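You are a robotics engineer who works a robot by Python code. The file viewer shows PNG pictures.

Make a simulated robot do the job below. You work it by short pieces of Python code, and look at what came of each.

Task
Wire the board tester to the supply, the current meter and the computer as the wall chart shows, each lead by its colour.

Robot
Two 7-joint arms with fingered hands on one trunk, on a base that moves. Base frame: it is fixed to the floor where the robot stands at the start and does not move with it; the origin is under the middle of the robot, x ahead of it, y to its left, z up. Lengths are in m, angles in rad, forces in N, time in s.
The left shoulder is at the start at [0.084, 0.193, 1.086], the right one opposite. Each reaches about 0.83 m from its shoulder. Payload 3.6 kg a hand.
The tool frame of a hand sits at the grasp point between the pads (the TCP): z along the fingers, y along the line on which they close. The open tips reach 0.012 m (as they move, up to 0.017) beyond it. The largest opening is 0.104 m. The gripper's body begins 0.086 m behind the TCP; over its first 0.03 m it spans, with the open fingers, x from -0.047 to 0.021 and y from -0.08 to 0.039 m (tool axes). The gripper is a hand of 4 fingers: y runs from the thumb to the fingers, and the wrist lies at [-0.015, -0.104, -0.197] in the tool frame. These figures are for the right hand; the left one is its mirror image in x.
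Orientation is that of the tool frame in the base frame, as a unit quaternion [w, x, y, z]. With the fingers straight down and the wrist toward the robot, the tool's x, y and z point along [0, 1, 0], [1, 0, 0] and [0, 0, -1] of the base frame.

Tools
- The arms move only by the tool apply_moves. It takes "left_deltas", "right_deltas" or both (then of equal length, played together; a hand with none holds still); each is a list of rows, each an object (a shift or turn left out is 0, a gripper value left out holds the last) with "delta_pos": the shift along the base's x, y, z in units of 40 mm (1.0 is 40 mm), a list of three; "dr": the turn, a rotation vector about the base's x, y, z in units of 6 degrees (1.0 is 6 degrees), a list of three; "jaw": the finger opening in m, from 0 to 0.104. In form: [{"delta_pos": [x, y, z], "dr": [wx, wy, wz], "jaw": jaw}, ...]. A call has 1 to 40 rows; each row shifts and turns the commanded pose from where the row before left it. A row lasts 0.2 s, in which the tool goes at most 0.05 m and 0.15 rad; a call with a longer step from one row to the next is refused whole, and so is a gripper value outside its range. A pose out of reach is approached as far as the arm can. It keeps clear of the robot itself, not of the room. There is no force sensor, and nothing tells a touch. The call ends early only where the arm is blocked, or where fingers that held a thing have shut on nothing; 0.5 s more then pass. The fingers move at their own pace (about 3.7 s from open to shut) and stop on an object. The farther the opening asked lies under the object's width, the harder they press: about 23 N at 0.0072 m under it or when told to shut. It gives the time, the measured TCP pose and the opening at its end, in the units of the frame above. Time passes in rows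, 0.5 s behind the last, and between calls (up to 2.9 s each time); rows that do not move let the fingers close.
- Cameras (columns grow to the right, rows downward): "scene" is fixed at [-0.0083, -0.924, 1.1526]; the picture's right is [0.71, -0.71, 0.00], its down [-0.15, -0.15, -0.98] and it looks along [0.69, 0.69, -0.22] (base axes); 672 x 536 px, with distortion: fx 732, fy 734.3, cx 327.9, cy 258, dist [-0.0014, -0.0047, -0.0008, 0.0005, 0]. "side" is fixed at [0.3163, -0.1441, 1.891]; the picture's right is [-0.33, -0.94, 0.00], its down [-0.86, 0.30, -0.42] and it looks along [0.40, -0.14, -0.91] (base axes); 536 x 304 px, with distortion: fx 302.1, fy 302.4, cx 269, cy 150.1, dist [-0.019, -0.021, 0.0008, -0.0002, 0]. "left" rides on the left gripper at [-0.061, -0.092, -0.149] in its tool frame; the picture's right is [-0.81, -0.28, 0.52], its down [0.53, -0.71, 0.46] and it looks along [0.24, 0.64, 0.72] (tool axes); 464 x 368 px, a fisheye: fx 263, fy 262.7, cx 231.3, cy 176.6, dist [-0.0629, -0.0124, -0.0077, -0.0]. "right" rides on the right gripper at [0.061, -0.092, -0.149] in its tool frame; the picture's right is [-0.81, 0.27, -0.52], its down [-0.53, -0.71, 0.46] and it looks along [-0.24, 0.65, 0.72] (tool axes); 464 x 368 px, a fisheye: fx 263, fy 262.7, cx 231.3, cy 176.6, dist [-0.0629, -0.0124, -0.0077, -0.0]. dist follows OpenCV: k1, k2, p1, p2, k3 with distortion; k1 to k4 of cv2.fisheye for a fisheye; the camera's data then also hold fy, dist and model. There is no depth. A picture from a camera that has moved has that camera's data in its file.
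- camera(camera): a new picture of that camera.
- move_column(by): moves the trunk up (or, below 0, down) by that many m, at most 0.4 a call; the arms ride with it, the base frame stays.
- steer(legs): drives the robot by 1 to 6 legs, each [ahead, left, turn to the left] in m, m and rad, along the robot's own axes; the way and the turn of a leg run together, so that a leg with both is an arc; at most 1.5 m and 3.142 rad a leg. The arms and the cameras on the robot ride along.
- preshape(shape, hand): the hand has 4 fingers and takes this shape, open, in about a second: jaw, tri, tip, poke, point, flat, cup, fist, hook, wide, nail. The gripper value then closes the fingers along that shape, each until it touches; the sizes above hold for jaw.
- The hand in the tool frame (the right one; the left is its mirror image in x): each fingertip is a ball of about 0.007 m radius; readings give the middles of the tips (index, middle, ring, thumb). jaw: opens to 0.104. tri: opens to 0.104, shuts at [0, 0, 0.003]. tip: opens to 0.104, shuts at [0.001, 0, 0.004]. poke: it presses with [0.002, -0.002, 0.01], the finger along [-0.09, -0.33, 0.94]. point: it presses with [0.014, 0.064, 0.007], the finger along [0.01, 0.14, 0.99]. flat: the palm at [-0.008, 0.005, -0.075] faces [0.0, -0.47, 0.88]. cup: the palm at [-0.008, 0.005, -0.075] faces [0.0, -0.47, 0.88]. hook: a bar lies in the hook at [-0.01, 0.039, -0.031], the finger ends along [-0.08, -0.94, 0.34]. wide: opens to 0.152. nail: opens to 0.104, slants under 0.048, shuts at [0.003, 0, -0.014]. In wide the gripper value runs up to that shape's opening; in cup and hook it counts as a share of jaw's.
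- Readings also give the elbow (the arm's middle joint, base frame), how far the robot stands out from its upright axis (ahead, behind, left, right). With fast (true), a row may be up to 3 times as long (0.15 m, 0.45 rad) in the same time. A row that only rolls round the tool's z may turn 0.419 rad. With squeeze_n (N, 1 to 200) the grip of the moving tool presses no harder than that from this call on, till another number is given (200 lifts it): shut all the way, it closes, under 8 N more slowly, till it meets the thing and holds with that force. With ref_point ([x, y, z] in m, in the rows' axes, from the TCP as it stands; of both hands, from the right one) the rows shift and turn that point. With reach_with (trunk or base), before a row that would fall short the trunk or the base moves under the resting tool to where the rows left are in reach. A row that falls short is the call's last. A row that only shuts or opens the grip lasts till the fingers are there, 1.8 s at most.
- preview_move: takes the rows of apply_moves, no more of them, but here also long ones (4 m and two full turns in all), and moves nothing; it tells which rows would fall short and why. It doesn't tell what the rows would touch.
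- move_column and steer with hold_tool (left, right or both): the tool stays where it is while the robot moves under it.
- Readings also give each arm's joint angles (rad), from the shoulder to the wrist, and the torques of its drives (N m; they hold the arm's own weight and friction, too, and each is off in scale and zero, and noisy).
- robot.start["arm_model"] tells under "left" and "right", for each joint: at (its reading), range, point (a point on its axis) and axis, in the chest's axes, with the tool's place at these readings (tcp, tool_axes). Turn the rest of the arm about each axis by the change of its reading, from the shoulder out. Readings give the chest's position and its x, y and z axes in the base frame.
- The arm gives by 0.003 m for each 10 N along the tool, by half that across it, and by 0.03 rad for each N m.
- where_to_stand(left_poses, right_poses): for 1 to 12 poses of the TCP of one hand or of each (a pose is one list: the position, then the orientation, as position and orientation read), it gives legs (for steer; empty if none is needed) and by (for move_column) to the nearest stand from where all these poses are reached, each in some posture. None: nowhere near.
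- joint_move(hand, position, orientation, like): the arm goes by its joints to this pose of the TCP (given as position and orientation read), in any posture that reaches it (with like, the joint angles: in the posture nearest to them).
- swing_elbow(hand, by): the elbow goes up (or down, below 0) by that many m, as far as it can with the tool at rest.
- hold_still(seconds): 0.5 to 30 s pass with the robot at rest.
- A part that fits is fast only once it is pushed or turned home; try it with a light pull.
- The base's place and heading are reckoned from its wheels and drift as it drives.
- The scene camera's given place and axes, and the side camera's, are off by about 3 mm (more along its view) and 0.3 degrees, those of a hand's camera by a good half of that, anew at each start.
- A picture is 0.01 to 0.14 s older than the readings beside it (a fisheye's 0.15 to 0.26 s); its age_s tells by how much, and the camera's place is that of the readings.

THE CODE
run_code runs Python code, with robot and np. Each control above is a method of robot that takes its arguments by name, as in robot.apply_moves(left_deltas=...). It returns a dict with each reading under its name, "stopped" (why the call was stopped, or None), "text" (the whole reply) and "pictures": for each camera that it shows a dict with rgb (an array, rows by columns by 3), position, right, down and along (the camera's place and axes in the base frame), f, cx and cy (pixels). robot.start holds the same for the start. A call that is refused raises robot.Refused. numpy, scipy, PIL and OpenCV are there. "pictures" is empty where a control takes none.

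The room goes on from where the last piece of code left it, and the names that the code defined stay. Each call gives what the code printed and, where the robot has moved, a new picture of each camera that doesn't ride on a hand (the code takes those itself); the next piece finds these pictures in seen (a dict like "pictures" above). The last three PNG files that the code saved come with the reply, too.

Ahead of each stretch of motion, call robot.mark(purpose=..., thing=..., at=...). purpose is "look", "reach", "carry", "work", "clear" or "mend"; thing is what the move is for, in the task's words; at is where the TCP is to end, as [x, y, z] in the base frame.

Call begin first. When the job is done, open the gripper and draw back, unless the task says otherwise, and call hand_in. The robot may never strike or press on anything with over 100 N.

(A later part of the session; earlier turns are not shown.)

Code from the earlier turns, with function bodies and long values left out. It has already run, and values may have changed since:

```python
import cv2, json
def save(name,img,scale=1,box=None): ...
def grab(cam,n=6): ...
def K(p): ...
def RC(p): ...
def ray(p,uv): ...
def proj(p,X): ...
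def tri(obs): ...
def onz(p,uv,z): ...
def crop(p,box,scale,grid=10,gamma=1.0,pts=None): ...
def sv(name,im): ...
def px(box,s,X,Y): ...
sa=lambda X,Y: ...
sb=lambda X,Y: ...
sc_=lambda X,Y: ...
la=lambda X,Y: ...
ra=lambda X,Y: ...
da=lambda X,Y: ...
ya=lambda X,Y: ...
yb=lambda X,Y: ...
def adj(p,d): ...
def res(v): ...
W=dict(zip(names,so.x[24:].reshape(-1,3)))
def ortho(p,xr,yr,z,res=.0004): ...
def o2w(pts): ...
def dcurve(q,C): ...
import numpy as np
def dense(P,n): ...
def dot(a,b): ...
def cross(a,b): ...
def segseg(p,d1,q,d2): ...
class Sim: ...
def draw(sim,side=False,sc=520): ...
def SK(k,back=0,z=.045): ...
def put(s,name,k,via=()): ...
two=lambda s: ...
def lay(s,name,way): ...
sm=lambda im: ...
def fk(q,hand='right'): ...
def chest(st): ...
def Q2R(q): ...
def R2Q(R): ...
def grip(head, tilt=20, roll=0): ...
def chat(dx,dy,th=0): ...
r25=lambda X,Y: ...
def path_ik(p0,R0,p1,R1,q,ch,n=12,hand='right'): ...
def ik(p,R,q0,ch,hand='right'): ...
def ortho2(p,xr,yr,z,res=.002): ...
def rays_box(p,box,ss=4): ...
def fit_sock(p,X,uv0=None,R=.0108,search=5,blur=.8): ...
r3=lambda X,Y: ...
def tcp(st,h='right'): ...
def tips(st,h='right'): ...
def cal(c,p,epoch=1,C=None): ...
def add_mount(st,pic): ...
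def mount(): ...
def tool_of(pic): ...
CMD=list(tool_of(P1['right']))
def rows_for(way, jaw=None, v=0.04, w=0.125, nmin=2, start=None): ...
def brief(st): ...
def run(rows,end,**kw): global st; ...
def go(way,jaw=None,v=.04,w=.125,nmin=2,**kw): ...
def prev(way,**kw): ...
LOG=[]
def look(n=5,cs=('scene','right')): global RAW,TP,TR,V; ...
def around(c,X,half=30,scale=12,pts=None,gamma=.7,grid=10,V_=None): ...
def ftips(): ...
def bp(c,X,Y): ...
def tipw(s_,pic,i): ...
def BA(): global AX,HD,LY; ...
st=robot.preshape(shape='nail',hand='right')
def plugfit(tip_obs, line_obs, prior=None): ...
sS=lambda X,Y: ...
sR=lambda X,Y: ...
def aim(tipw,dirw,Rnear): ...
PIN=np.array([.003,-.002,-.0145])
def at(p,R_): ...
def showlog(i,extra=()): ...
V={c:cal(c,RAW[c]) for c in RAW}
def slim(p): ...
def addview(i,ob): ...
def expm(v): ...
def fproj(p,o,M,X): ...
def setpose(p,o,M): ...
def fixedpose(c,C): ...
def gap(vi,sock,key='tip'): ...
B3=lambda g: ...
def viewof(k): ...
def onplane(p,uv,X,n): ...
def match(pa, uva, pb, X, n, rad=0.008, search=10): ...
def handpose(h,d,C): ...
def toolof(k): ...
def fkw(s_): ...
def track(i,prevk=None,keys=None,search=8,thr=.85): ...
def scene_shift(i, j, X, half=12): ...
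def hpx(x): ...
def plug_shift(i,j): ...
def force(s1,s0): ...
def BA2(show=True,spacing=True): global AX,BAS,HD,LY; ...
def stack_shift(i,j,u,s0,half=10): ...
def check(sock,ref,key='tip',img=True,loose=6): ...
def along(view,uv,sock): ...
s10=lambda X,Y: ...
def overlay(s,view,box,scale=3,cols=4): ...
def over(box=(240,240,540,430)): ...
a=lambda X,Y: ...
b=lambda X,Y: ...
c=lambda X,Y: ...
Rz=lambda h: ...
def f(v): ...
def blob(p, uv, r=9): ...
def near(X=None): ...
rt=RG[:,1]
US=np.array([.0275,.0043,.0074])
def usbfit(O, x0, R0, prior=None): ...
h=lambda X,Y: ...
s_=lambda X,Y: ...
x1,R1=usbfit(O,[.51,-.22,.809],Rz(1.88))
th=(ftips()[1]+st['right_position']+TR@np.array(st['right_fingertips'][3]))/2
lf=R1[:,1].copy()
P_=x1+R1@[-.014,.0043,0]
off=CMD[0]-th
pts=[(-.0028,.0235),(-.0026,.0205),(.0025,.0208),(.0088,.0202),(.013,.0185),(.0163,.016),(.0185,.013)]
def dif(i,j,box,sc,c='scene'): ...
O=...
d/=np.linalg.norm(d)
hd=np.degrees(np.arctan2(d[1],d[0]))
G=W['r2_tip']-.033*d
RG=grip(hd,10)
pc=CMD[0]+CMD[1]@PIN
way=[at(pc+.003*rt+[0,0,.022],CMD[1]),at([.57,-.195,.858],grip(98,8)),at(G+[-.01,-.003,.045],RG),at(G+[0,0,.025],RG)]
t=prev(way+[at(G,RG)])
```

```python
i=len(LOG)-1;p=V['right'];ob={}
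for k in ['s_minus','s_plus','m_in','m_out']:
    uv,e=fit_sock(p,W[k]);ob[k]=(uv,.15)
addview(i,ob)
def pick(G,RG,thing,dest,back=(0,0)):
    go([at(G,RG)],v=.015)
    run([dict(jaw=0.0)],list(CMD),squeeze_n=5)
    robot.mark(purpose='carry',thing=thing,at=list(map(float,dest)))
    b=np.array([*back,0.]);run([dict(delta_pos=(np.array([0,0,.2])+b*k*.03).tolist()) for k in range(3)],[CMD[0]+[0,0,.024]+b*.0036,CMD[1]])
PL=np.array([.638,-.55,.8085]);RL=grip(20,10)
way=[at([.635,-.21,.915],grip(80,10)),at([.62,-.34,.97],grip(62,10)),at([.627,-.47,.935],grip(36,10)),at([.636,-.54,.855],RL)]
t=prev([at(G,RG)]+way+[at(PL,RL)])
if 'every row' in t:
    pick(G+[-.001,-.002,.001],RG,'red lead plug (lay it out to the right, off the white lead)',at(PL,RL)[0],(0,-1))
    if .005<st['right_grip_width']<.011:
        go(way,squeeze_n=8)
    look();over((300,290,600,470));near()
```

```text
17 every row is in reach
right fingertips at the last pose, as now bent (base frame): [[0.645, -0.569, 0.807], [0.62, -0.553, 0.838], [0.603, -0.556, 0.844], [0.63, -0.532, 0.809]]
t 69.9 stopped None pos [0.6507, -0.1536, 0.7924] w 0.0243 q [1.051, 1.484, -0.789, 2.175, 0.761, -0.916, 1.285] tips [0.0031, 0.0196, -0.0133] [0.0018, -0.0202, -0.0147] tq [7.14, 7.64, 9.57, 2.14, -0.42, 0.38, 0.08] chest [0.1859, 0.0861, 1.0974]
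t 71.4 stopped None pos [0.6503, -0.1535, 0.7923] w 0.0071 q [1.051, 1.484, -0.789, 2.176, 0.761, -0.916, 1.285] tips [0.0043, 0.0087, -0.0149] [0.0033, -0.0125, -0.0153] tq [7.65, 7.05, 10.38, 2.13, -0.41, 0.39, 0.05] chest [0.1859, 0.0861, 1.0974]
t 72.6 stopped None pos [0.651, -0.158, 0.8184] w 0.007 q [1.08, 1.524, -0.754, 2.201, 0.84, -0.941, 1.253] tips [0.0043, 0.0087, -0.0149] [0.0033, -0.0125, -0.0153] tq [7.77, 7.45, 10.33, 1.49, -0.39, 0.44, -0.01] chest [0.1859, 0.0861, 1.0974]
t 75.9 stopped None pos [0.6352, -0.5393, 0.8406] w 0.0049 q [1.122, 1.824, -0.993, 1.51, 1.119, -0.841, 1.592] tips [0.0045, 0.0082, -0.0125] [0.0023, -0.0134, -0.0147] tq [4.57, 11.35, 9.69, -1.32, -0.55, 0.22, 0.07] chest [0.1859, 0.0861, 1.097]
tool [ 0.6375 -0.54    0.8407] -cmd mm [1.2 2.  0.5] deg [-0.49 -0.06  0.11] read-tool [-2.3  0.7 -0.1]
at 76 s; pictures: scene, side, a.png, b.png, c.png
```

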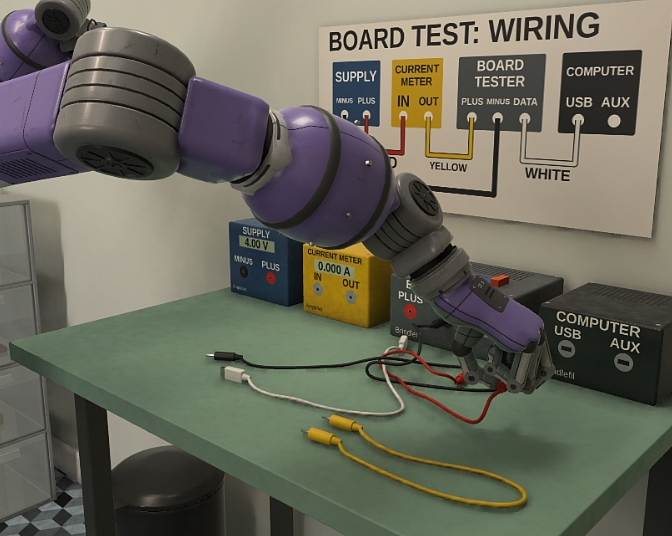

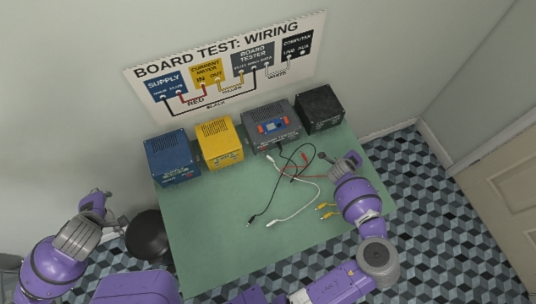

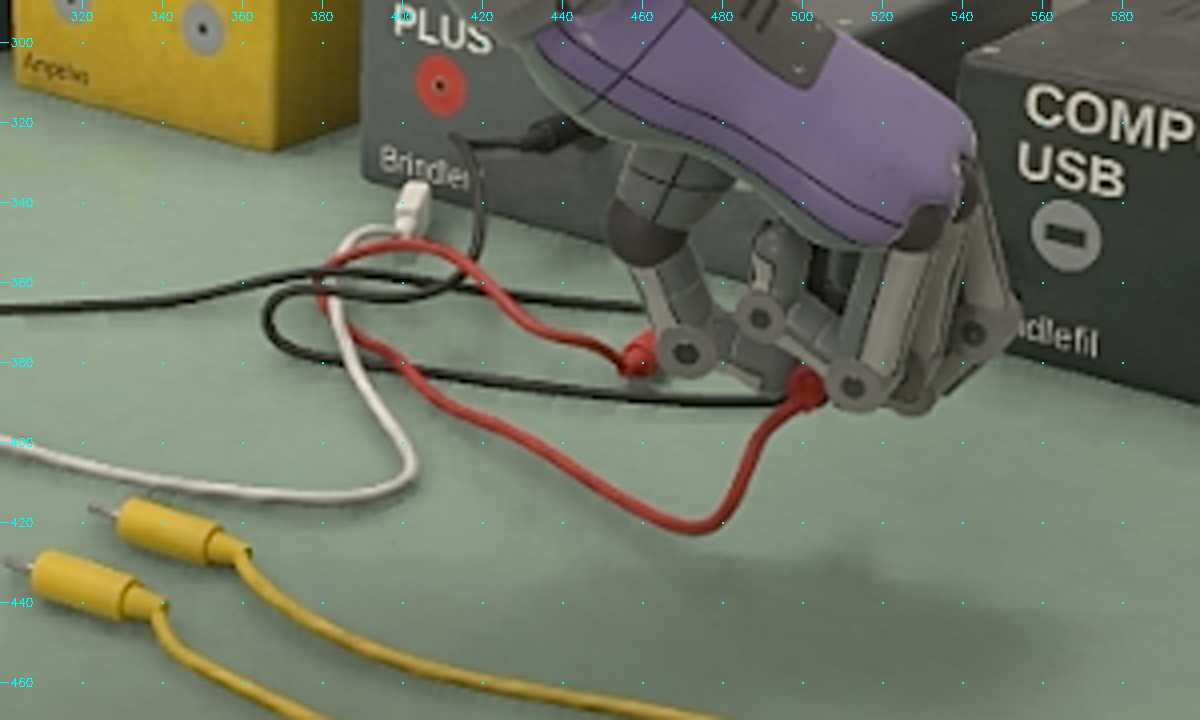

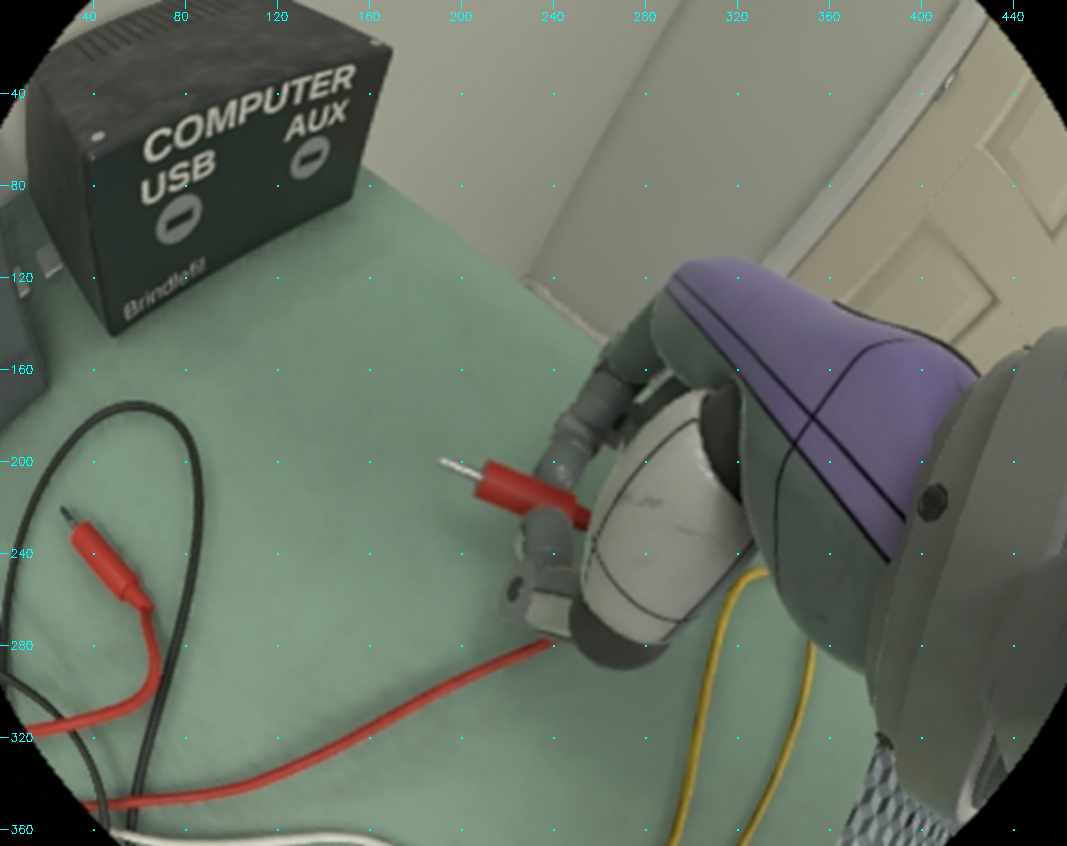

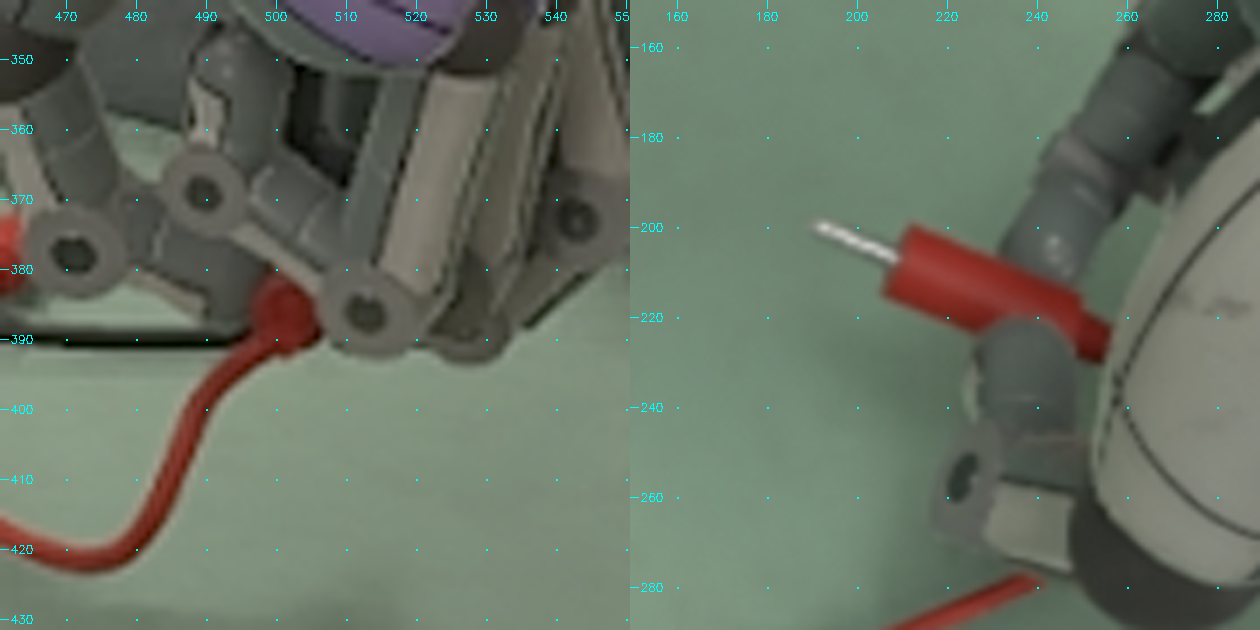

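```python
i=len(LOG)-1;p=V['right'];ob={}
for k in ['c_usb','c_aux']:
    uv,e=fit_sock(p,W[k]);ob[k]=(uv,.15)
ob['scr_c_fl']=(blob(p,(42,59),6),.25);addview(i,ob)
Xt=onz(p,(27.3,220.3),.807);Xe=onz(p,(63.5,264),.807);d=(Xt-Xe)/np.linalg.norm(Xt-Xe);hd=np.degrees(np.arctan2(d[1],d[0]));print(Xt,Xe,hd)
PL=np.array([.632,-.578,.809]);RL=grip(-22,10)
G=Xt-.034*d;G[2]=.8075;RG=grip(hd,10)
w1_=[at(PL+[0,.004,.018],grip(-17,10)),at(PL,RL)]
w2_=[at(PL+[0,0,.03],RL),at([.68,-.51,.862],grip(-8,10)),at(G+[0,-.012,.045],RG),at(G+[0,0,.025],RG)]
t=prev(w1_+w2_)
if 'every row' in t:
    robot.mark(purpose='carry',thing='red lead plug (lay it out to the right, off the white lead)',at=at(PL,RL)[0].tolist())
    go(w1_,v=.025);run([dict(jaw=.022)],list(CMD),squeeze_n=5)
    robot.mark(purpose='reach',thing='red lead plug',at=at(G,RG)[0].tolist())
    go(w2_);look();over((300,290,600,470));near()
```

```text
[ 0.753  -0.4257  0.807 ] [ 0.704  -0.4324  0.807 ] 7.833463230275804
14 every row is in reach
right fingertips at the last pose, as now bent (base frame): [[0.721, -0.439, 0.831], [0.7, -0.431, 0.874], [0.682, -0.432, 0.877], [0.716, -0.418, 0.833]]
t 78.2 stopped None pos [0.63, -0.5765, 0.7938] w 0.0048 q [1.166, 1.461, -0.798, 1.145, 0.894, -1.396, 2.005] tips [0.0045, 0.0082, -0.0125] [0.0023, -0.0134, -0.0147] tq [6.74, 11.16, 8.12, 0.79, -0.68, -0.04, 0.05] chest [0.1861, 0.0861, 1.0969]
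t 79.4 stopped None pos [0.6296, -0.5766, 0.7938] w 0.0225 q [1.164, 1.463, -0.799, 1.148, 0.892, -1.395, 2.007] tips [0.0032, 0.0193, -0.0139] [0.0015, -0.0199, -0.0155] tq [7.18, 10.69, 8.75, 0.37, -0.63, -0.09, 0.06] chest [0.1859, 0.0861, 1.0969]
t 81.4 stopped None pos [0.7193, -0.4316, 0.8169] w 0.0224 q [1.29, 1.375, -0.794, 1.489, 0.754, -1.438, 1.84] tips [0.0032, 0.0193, -0.0139] [0.0026, -0.0192, -0.0158] tq [9.11, 8.59, 10.7, 1.22, -0.54, 0.07, 0.04] chest [0.186, 0.086, 1.097]
tool [ 0.7202 -0.4319  0.8173] -cmd mm [ 1.1  0.4 -0.4] deg [-0.29 -0.2  -0.14] read-tool [-0.9  0.3 -0.4]
at 81 s; pictures: scene, side, a.png, b.png, c.png
```

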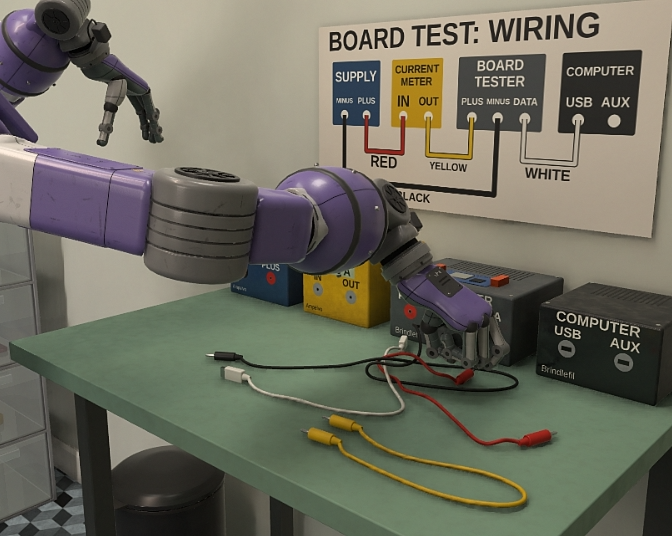

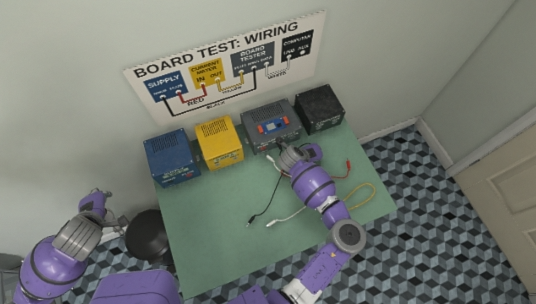

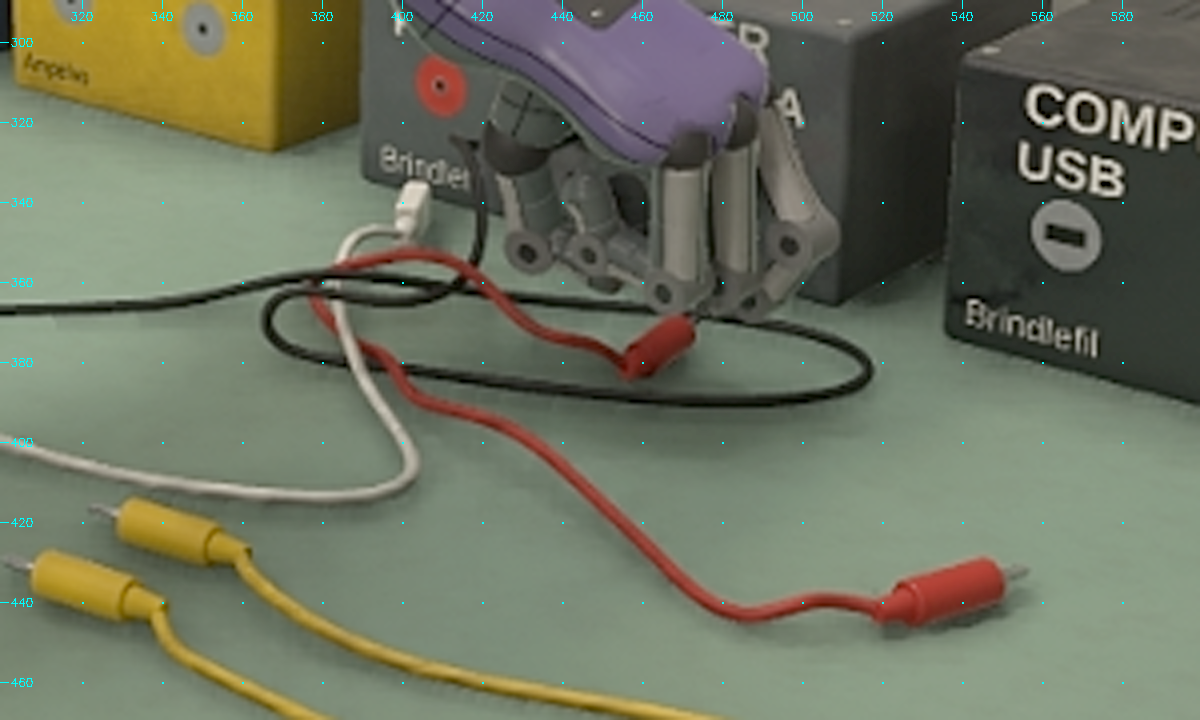

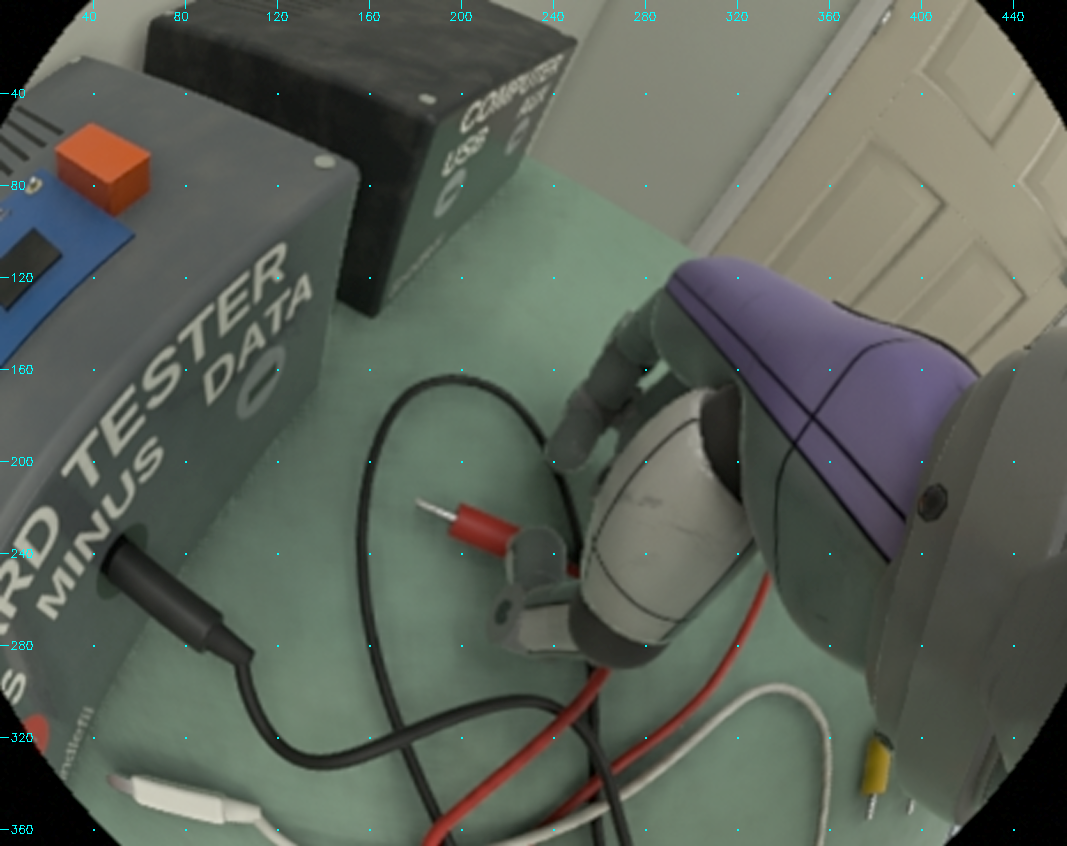

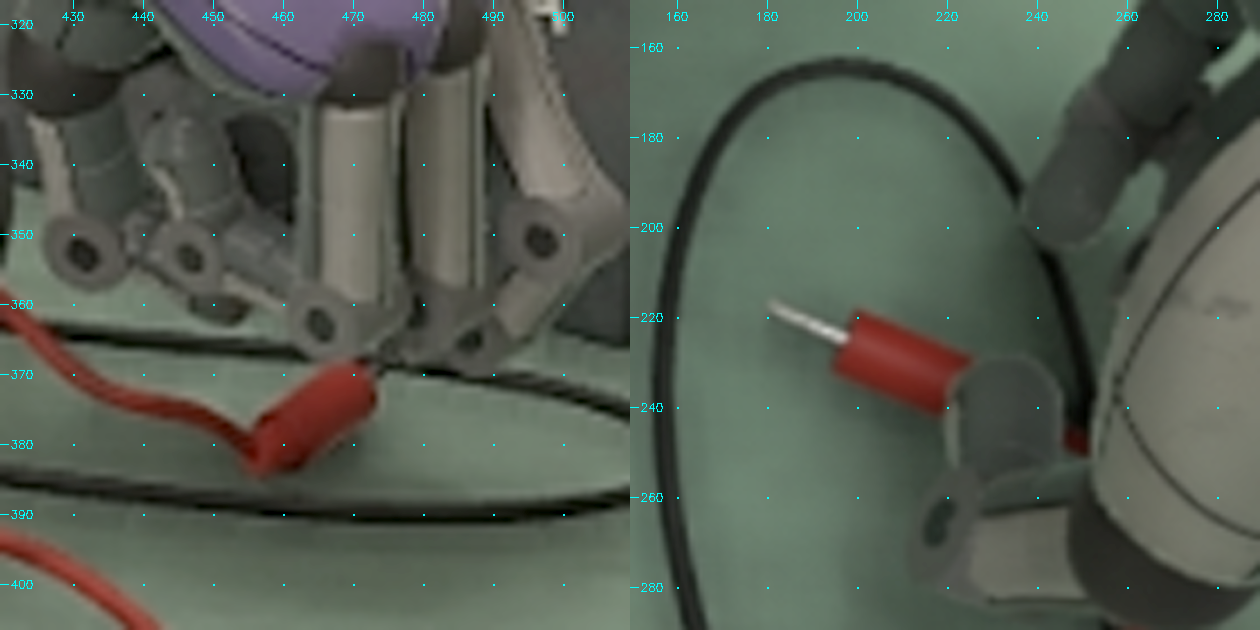

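```python
p=V['right'];Xt=onz(p,(180.5,216.8),.807);Xe=onz(p,(220,235.2),.807);d=(Xt-Xe)/np.linalg.norm(Xt-Xe);hd=np.degrees(np.arctan2(d[1],d[0]));print(Xt,hd,ftips())
G=Xt-.033*d-(TP-CMD[0]);G[2]=.808;RG=grip(hd,10)
way=[at([.705,-.38,.895],grip(25,10)),at([.695,-.28,.935],grip(52,10)),at([.69,-.17,.95],grip(75,10)),at([.685,-.07,1.0],grip(86,10))]
more=[at([.68,.02,1.1],grip(86,10)),at([.67,.04,1.29],grip(86,10))]
t=prev([at(G,RG)]+way);prev([at(G,RG)]+way+more)
rows,end=rows_for(way,start=[at(G,RG)[0]+[0,0,.024],RG]);n=len(rows);wt=np.sin(np.pi*(np.arange(n)+.5)/n);wt/=wt.sum()
DL=np.array([-.14,.17,0]);lrows=[dict(delta_pos=(DL*w/.04).tolist()) for w in wt]
print(robot.preview_move(left_deltas=lrows)['text'])
```

```text
[ 0.7539 -0.4211  0.807 ] 8.127642308071753 [[ 0.7235 -0.4509  0.8316]
 [ 0.7174 -0.4128  0.8332]]
15 every row is in reach
right fingertips at the last pose, as now bent (base frame): [[0.705, -0.07, 0.999], [0.681, -0.086, 1.031], [0.677, -0.103, 1.035], [0.667, -0.069, 1.0]]
23 every row is in reach
right fingertips at the last pose, as now bent (base frame): [[0.69, 0.04, 1.289], [0.666, 0.025, 1.321], [0.662, 0.007, 1.325], [0.652, 0.041, 1.29]]
every row is in reach
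left fingertips at the last pose, as now bent (base frame): [[0.554, 0.371, 1.075], [0.552, 0.388, 1.074], [0.549, 0.405, 1.078], [0.439, 0.353, 1.076]]
at 81 s; pictures: scene, side
```

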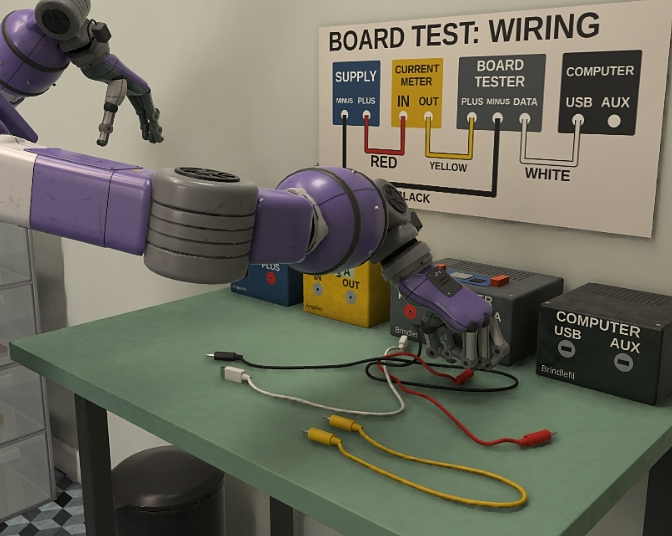

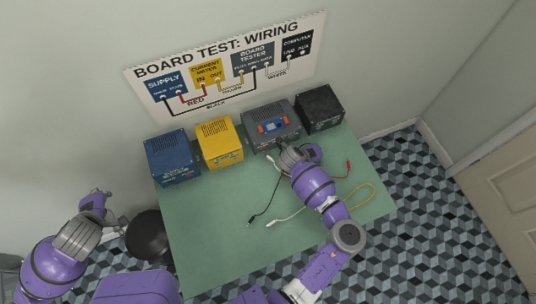

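```python
pick(G,RG,'red lead (draw it out from under the black and white leads)',more[-1][0],(0,1))
if .005<st['right_grip_width']<.011:
    rows,end=rows_for(way,v=.035);n=len(rows);wt=np.sin(np.pi*(np.arange(n)+.5)/n);wt/=wt.sum()
    st=robot.apply_moves(right_deltas=rows,left_deltas=[dict(delta_pos=(DL*w/.04).tolist()) for w in wt],squeeze_n=8);CMD[:]=end;brief(st)
look();over((180,170,600,470));near()
```

```text
t 82.5 stopped None pos [0.7172, -0.4275, 0.7933] w 0.0224 q [1.251, 1.354, -0.808, 1.48, 0.735, -1.4, 1.873] tips [0.0032, 0.0193, -0.0139] [0.0026, -0.0192, -0.0158] tq [9.16, 8.59, 10.3, 1.92, -0.71, 0.01, 0.09] chest [0.186, 0.0861, 1.097]
t 84.0 stopped None pos [0.7173, -0.4273, 0.7935] w 0.006 q [1.251, 1.354, -0.808, 1.48, 0.735, -1.4, 1.873] tips [0.0047, 0.0089, -0.0131] [0.0031, -0.0131, -0.0152] tq [9.18, 8.29, 10.35, 1.72, -0.64, -0.02, 0.08] chest [0.1859, 0.0861, 1.097]
t 85.1 stopped None pos [0.7178, -0.4244, 0.8164] w 0.0062 q [1.281, 1.37, -0.782, 1.515, 0.749, -1.456, 1.85] tips [0.0047, 0.0089, -0.0131] [0.0031, -0.0131, -0.0152] tq [9.07, 8.87, 10.62, 1.84, -0.56, 0.08, 0.09] chest [0.186, 0.0861, 1.097]
t 88.6 stopped None pos [0.6857, -0.0682, 0.9856] w 0.0058 q [1.696, 1.079, -0.686, 2.11, 1.08, -1.665, 1.11] tips [0.0046, 0.0073, -0.0132] [0.003, -0.0128, -0.0149] tq [11.08, 3.22, 9.89, 1.35, -0.51, 0.56, 0.05] chest [0.186, 0.0861, 1.0969]
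tool [ 0.6855 -0.0704  0.9852] -cmd mm [-1.5  0.2  0. ] deg [-0.08 -0.01  0.17] read-tool [0.2 2.2 0.4]
at 89 s; pictures: scene, side, a.png, b.png, c.png
```

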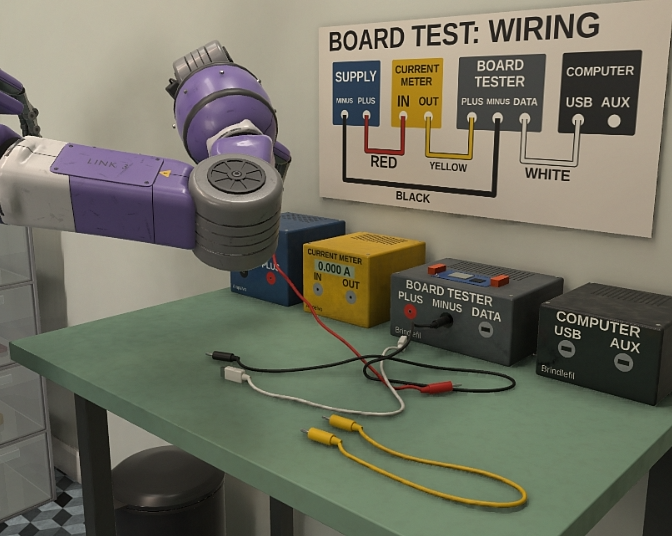

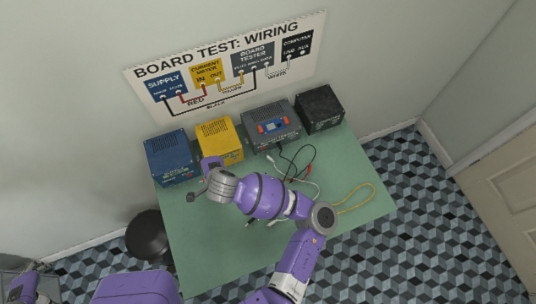

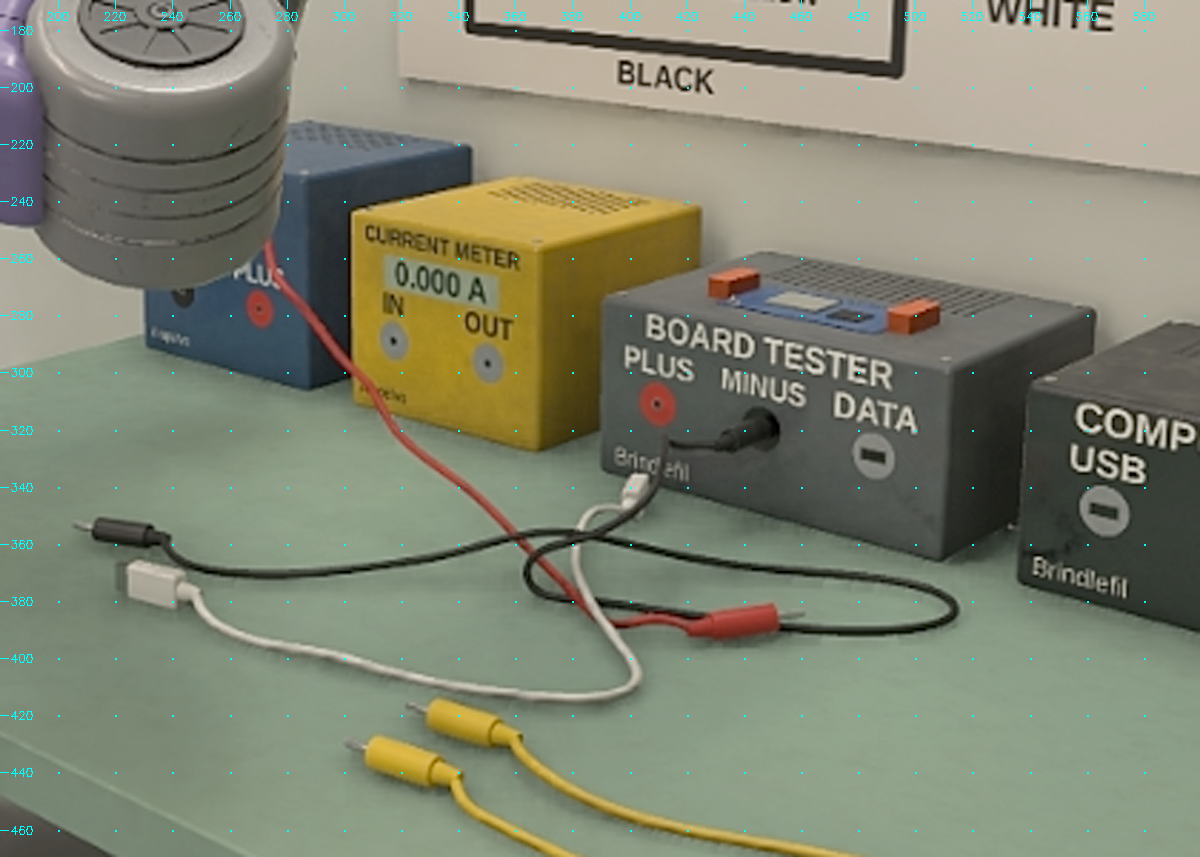

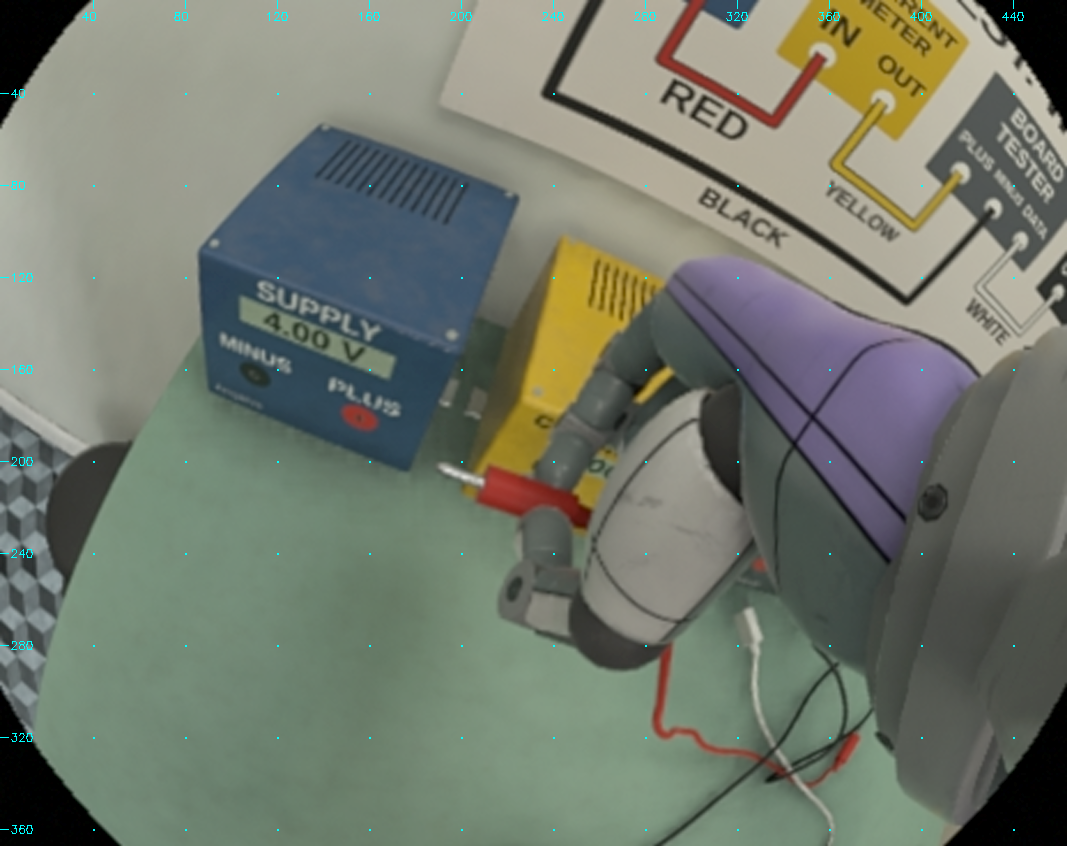

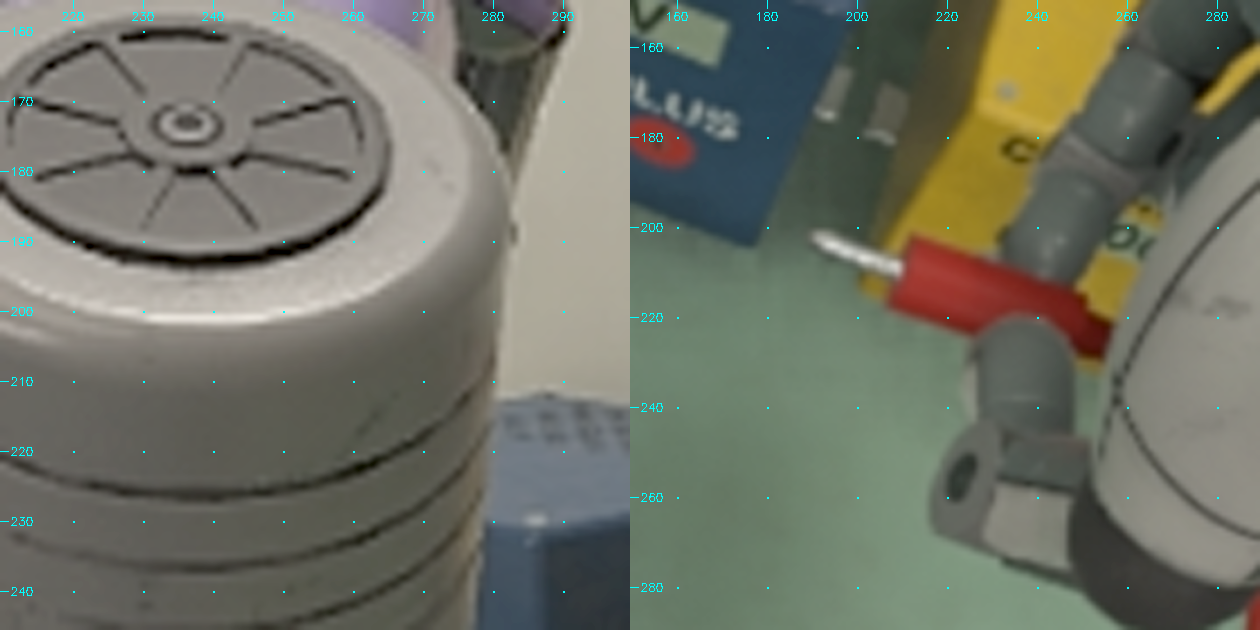

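```python
go([at([.68,.035,1.135],grip(86,10))],v=.025);look();over((180,170,600,470))
sv('c.png',np.hstack([crop(LOG[k][1]['scene'],(380,322,420,362),10,10,.8) for k in(-3,-2,-1)]))
```

```text
t 91.0 stopped None pos [0.6791, 0.0376, 1.1188] w 0.0058 q [2.368, 0.752, -1.091, 1.848, 1.276, -1.826, 1.304] tips [0.0046, 0.0073, -0.0132] [0.003, -0.0128, -0.0149] tq [13.66, -1.31, 9.79, -0.24, -0.61, 0.4, 0.1] chest [0.1848, 0.085, 1.098]
tool [0.6786 0.0361 1.1191] -cmd mm [-3.3  1.7 -1.1] deg [ 0.13 -0.19  0.11] read-tool [ 0.5  1.5 -0.3]
at 91 s; pictures: scene, side, a.png, b.png, c.png
```

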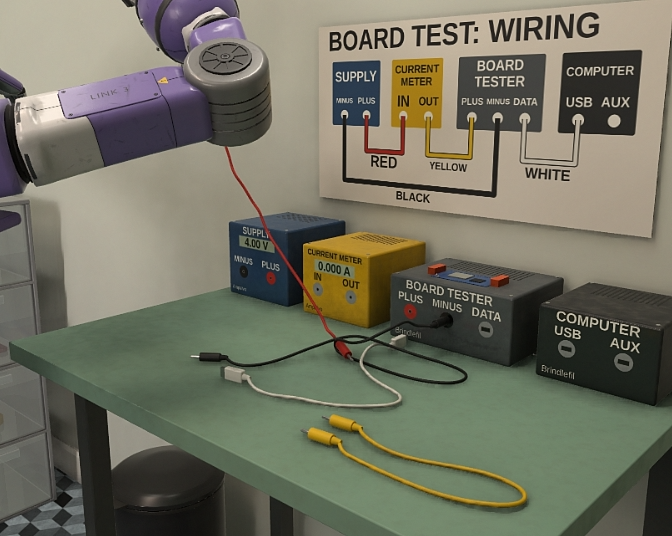

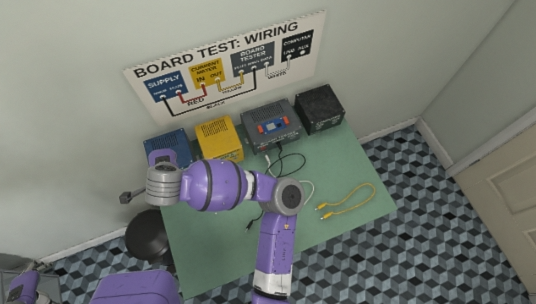

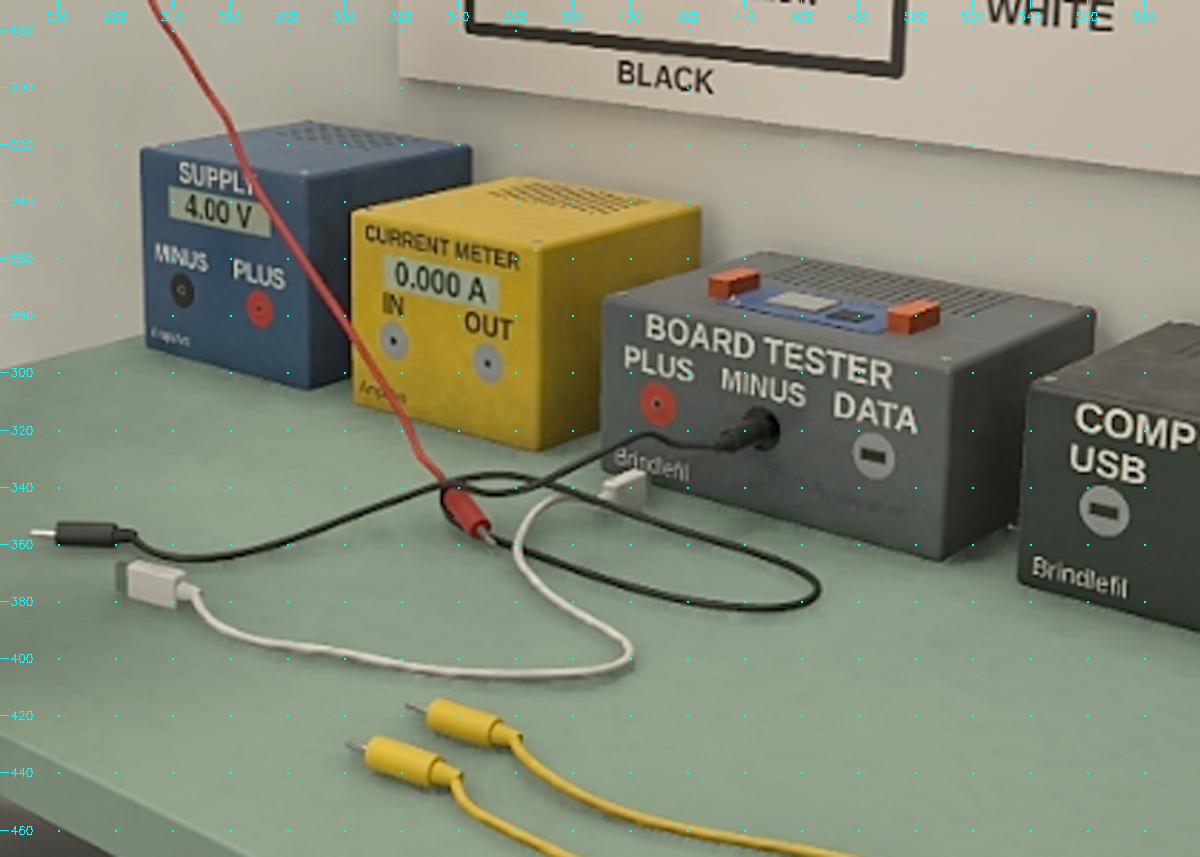

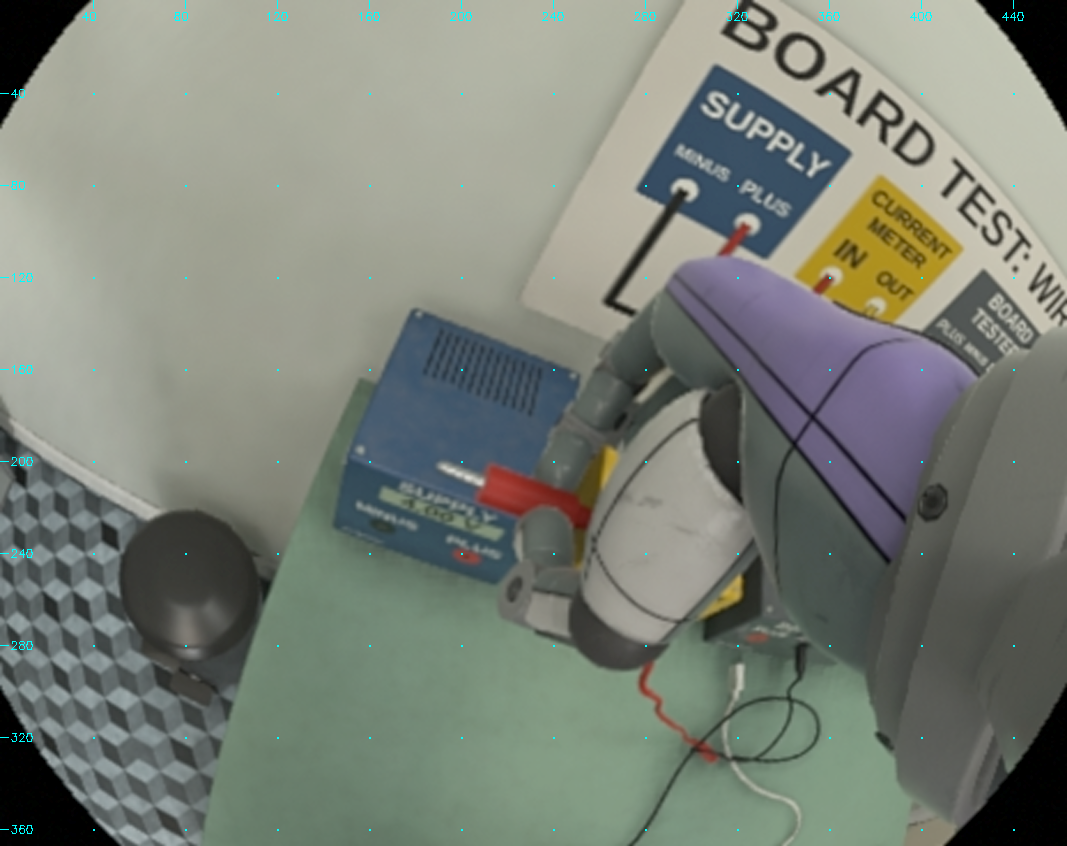

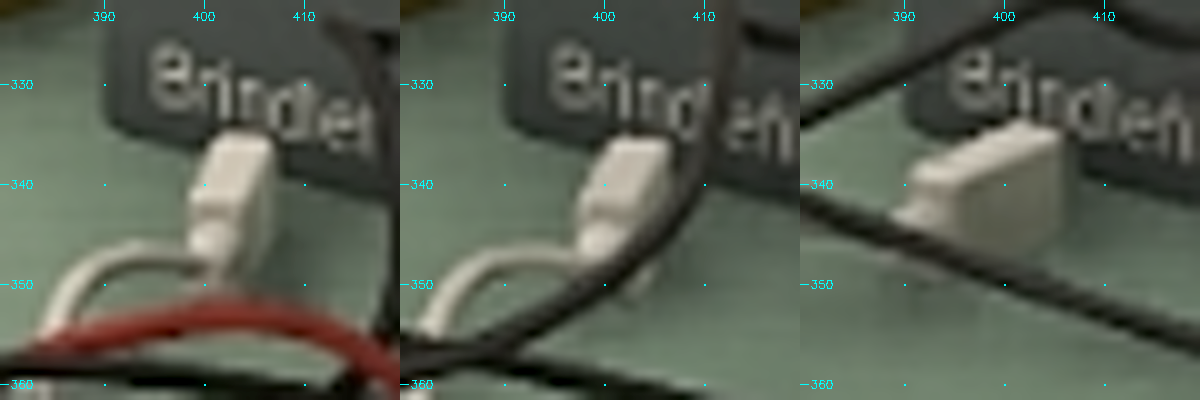

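```python
sv('a.png',crop(V['scene'],(300,315,410,385),11,10,.6));sv('b.png',crop(V['right'],(270,275,370,368),9,10,.7))
print(tri([(V['scene'],(352.5,360)),(V['right'],(313,331))]),tri([(V['scene'],(336,339.5)),(V['right'],(302,323.5))]))
```

```text
(array([ 0.6697, -0.2887,  0.8055]), array([ 0.0722, -0.0445, -0.1028,  0.0966])) (array([ 0.682 , -0.2451,  0.8203]), array([-0.2278,  0.1375,  0.2961, -0.2755]))
at 91 s; pictures: a.png, b.png
```

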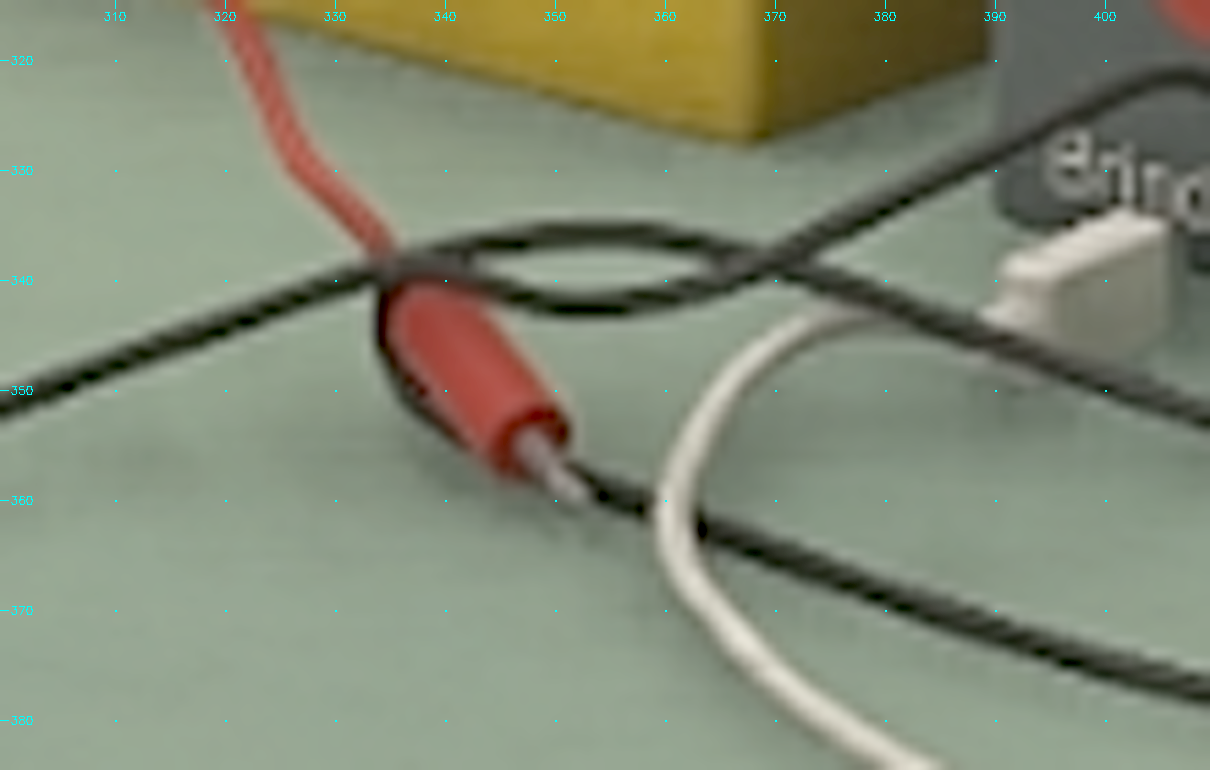

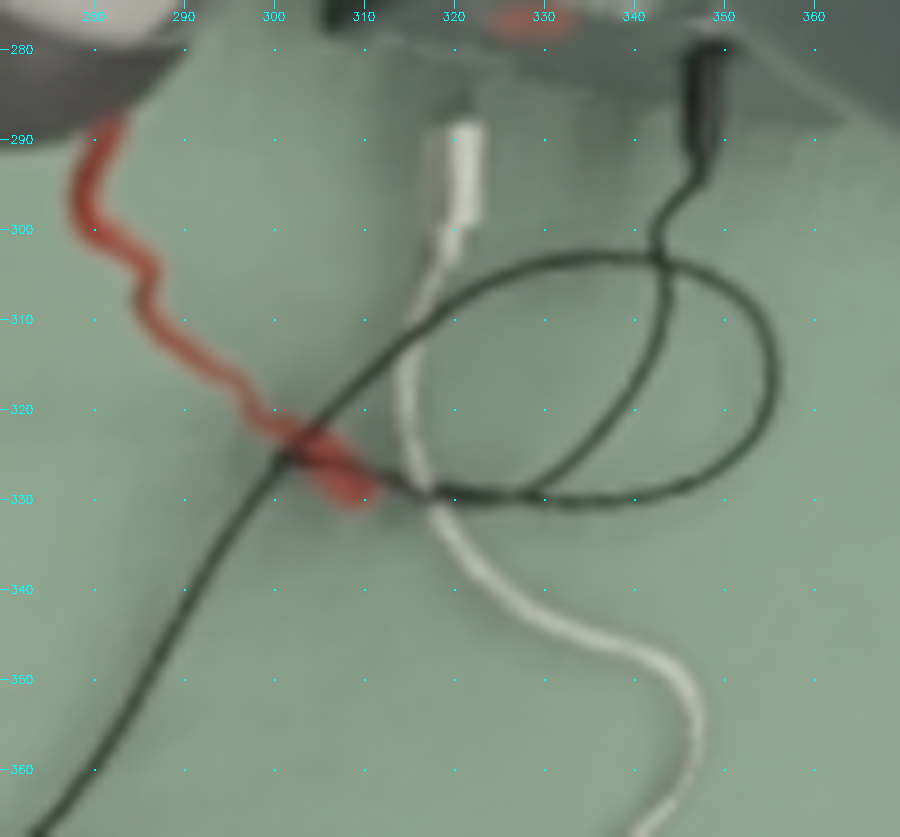

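```python
way=[at([.675,.06,1.20],grip(90,10))]
t=prev(way)
if 'every row' in t:
    go(way,v=.025);look();over((140,200,540,440))
```

```text
4 every row is in reach
right fingertips at the last pose, as now bent (base frame): [[0.684, 0.063, 1.2], [0.674, 0.043, 1.242], [0.672, 0.025, 1.246], [0.663, 0.06, 1.2]]
t 92.5 stopped None pos [0.6759, 0.0611, 1.1856] w 0.0058 q [2.539, 0.63, -1.121, 1.639, 1.363, -1.85, 1.203] tips [0.0046, 0.0073, -0.0132] [0.003, -0.0128, -0.0149] tq [14.4, -1.15, 8.61, -0.41, -0.58, 0.39, 0.08] chest [0.1852, 0.085, 1.0981]
tool [0.678  0.0606 1.1841] -cmd mm [ 1.   1.1 -1.1] deg [ 0.23 -0.15 -0.3 ] read-tool [-2.1  0.5  1.5]
at 94 s; pictures: scene, side, a.png, b.png
```

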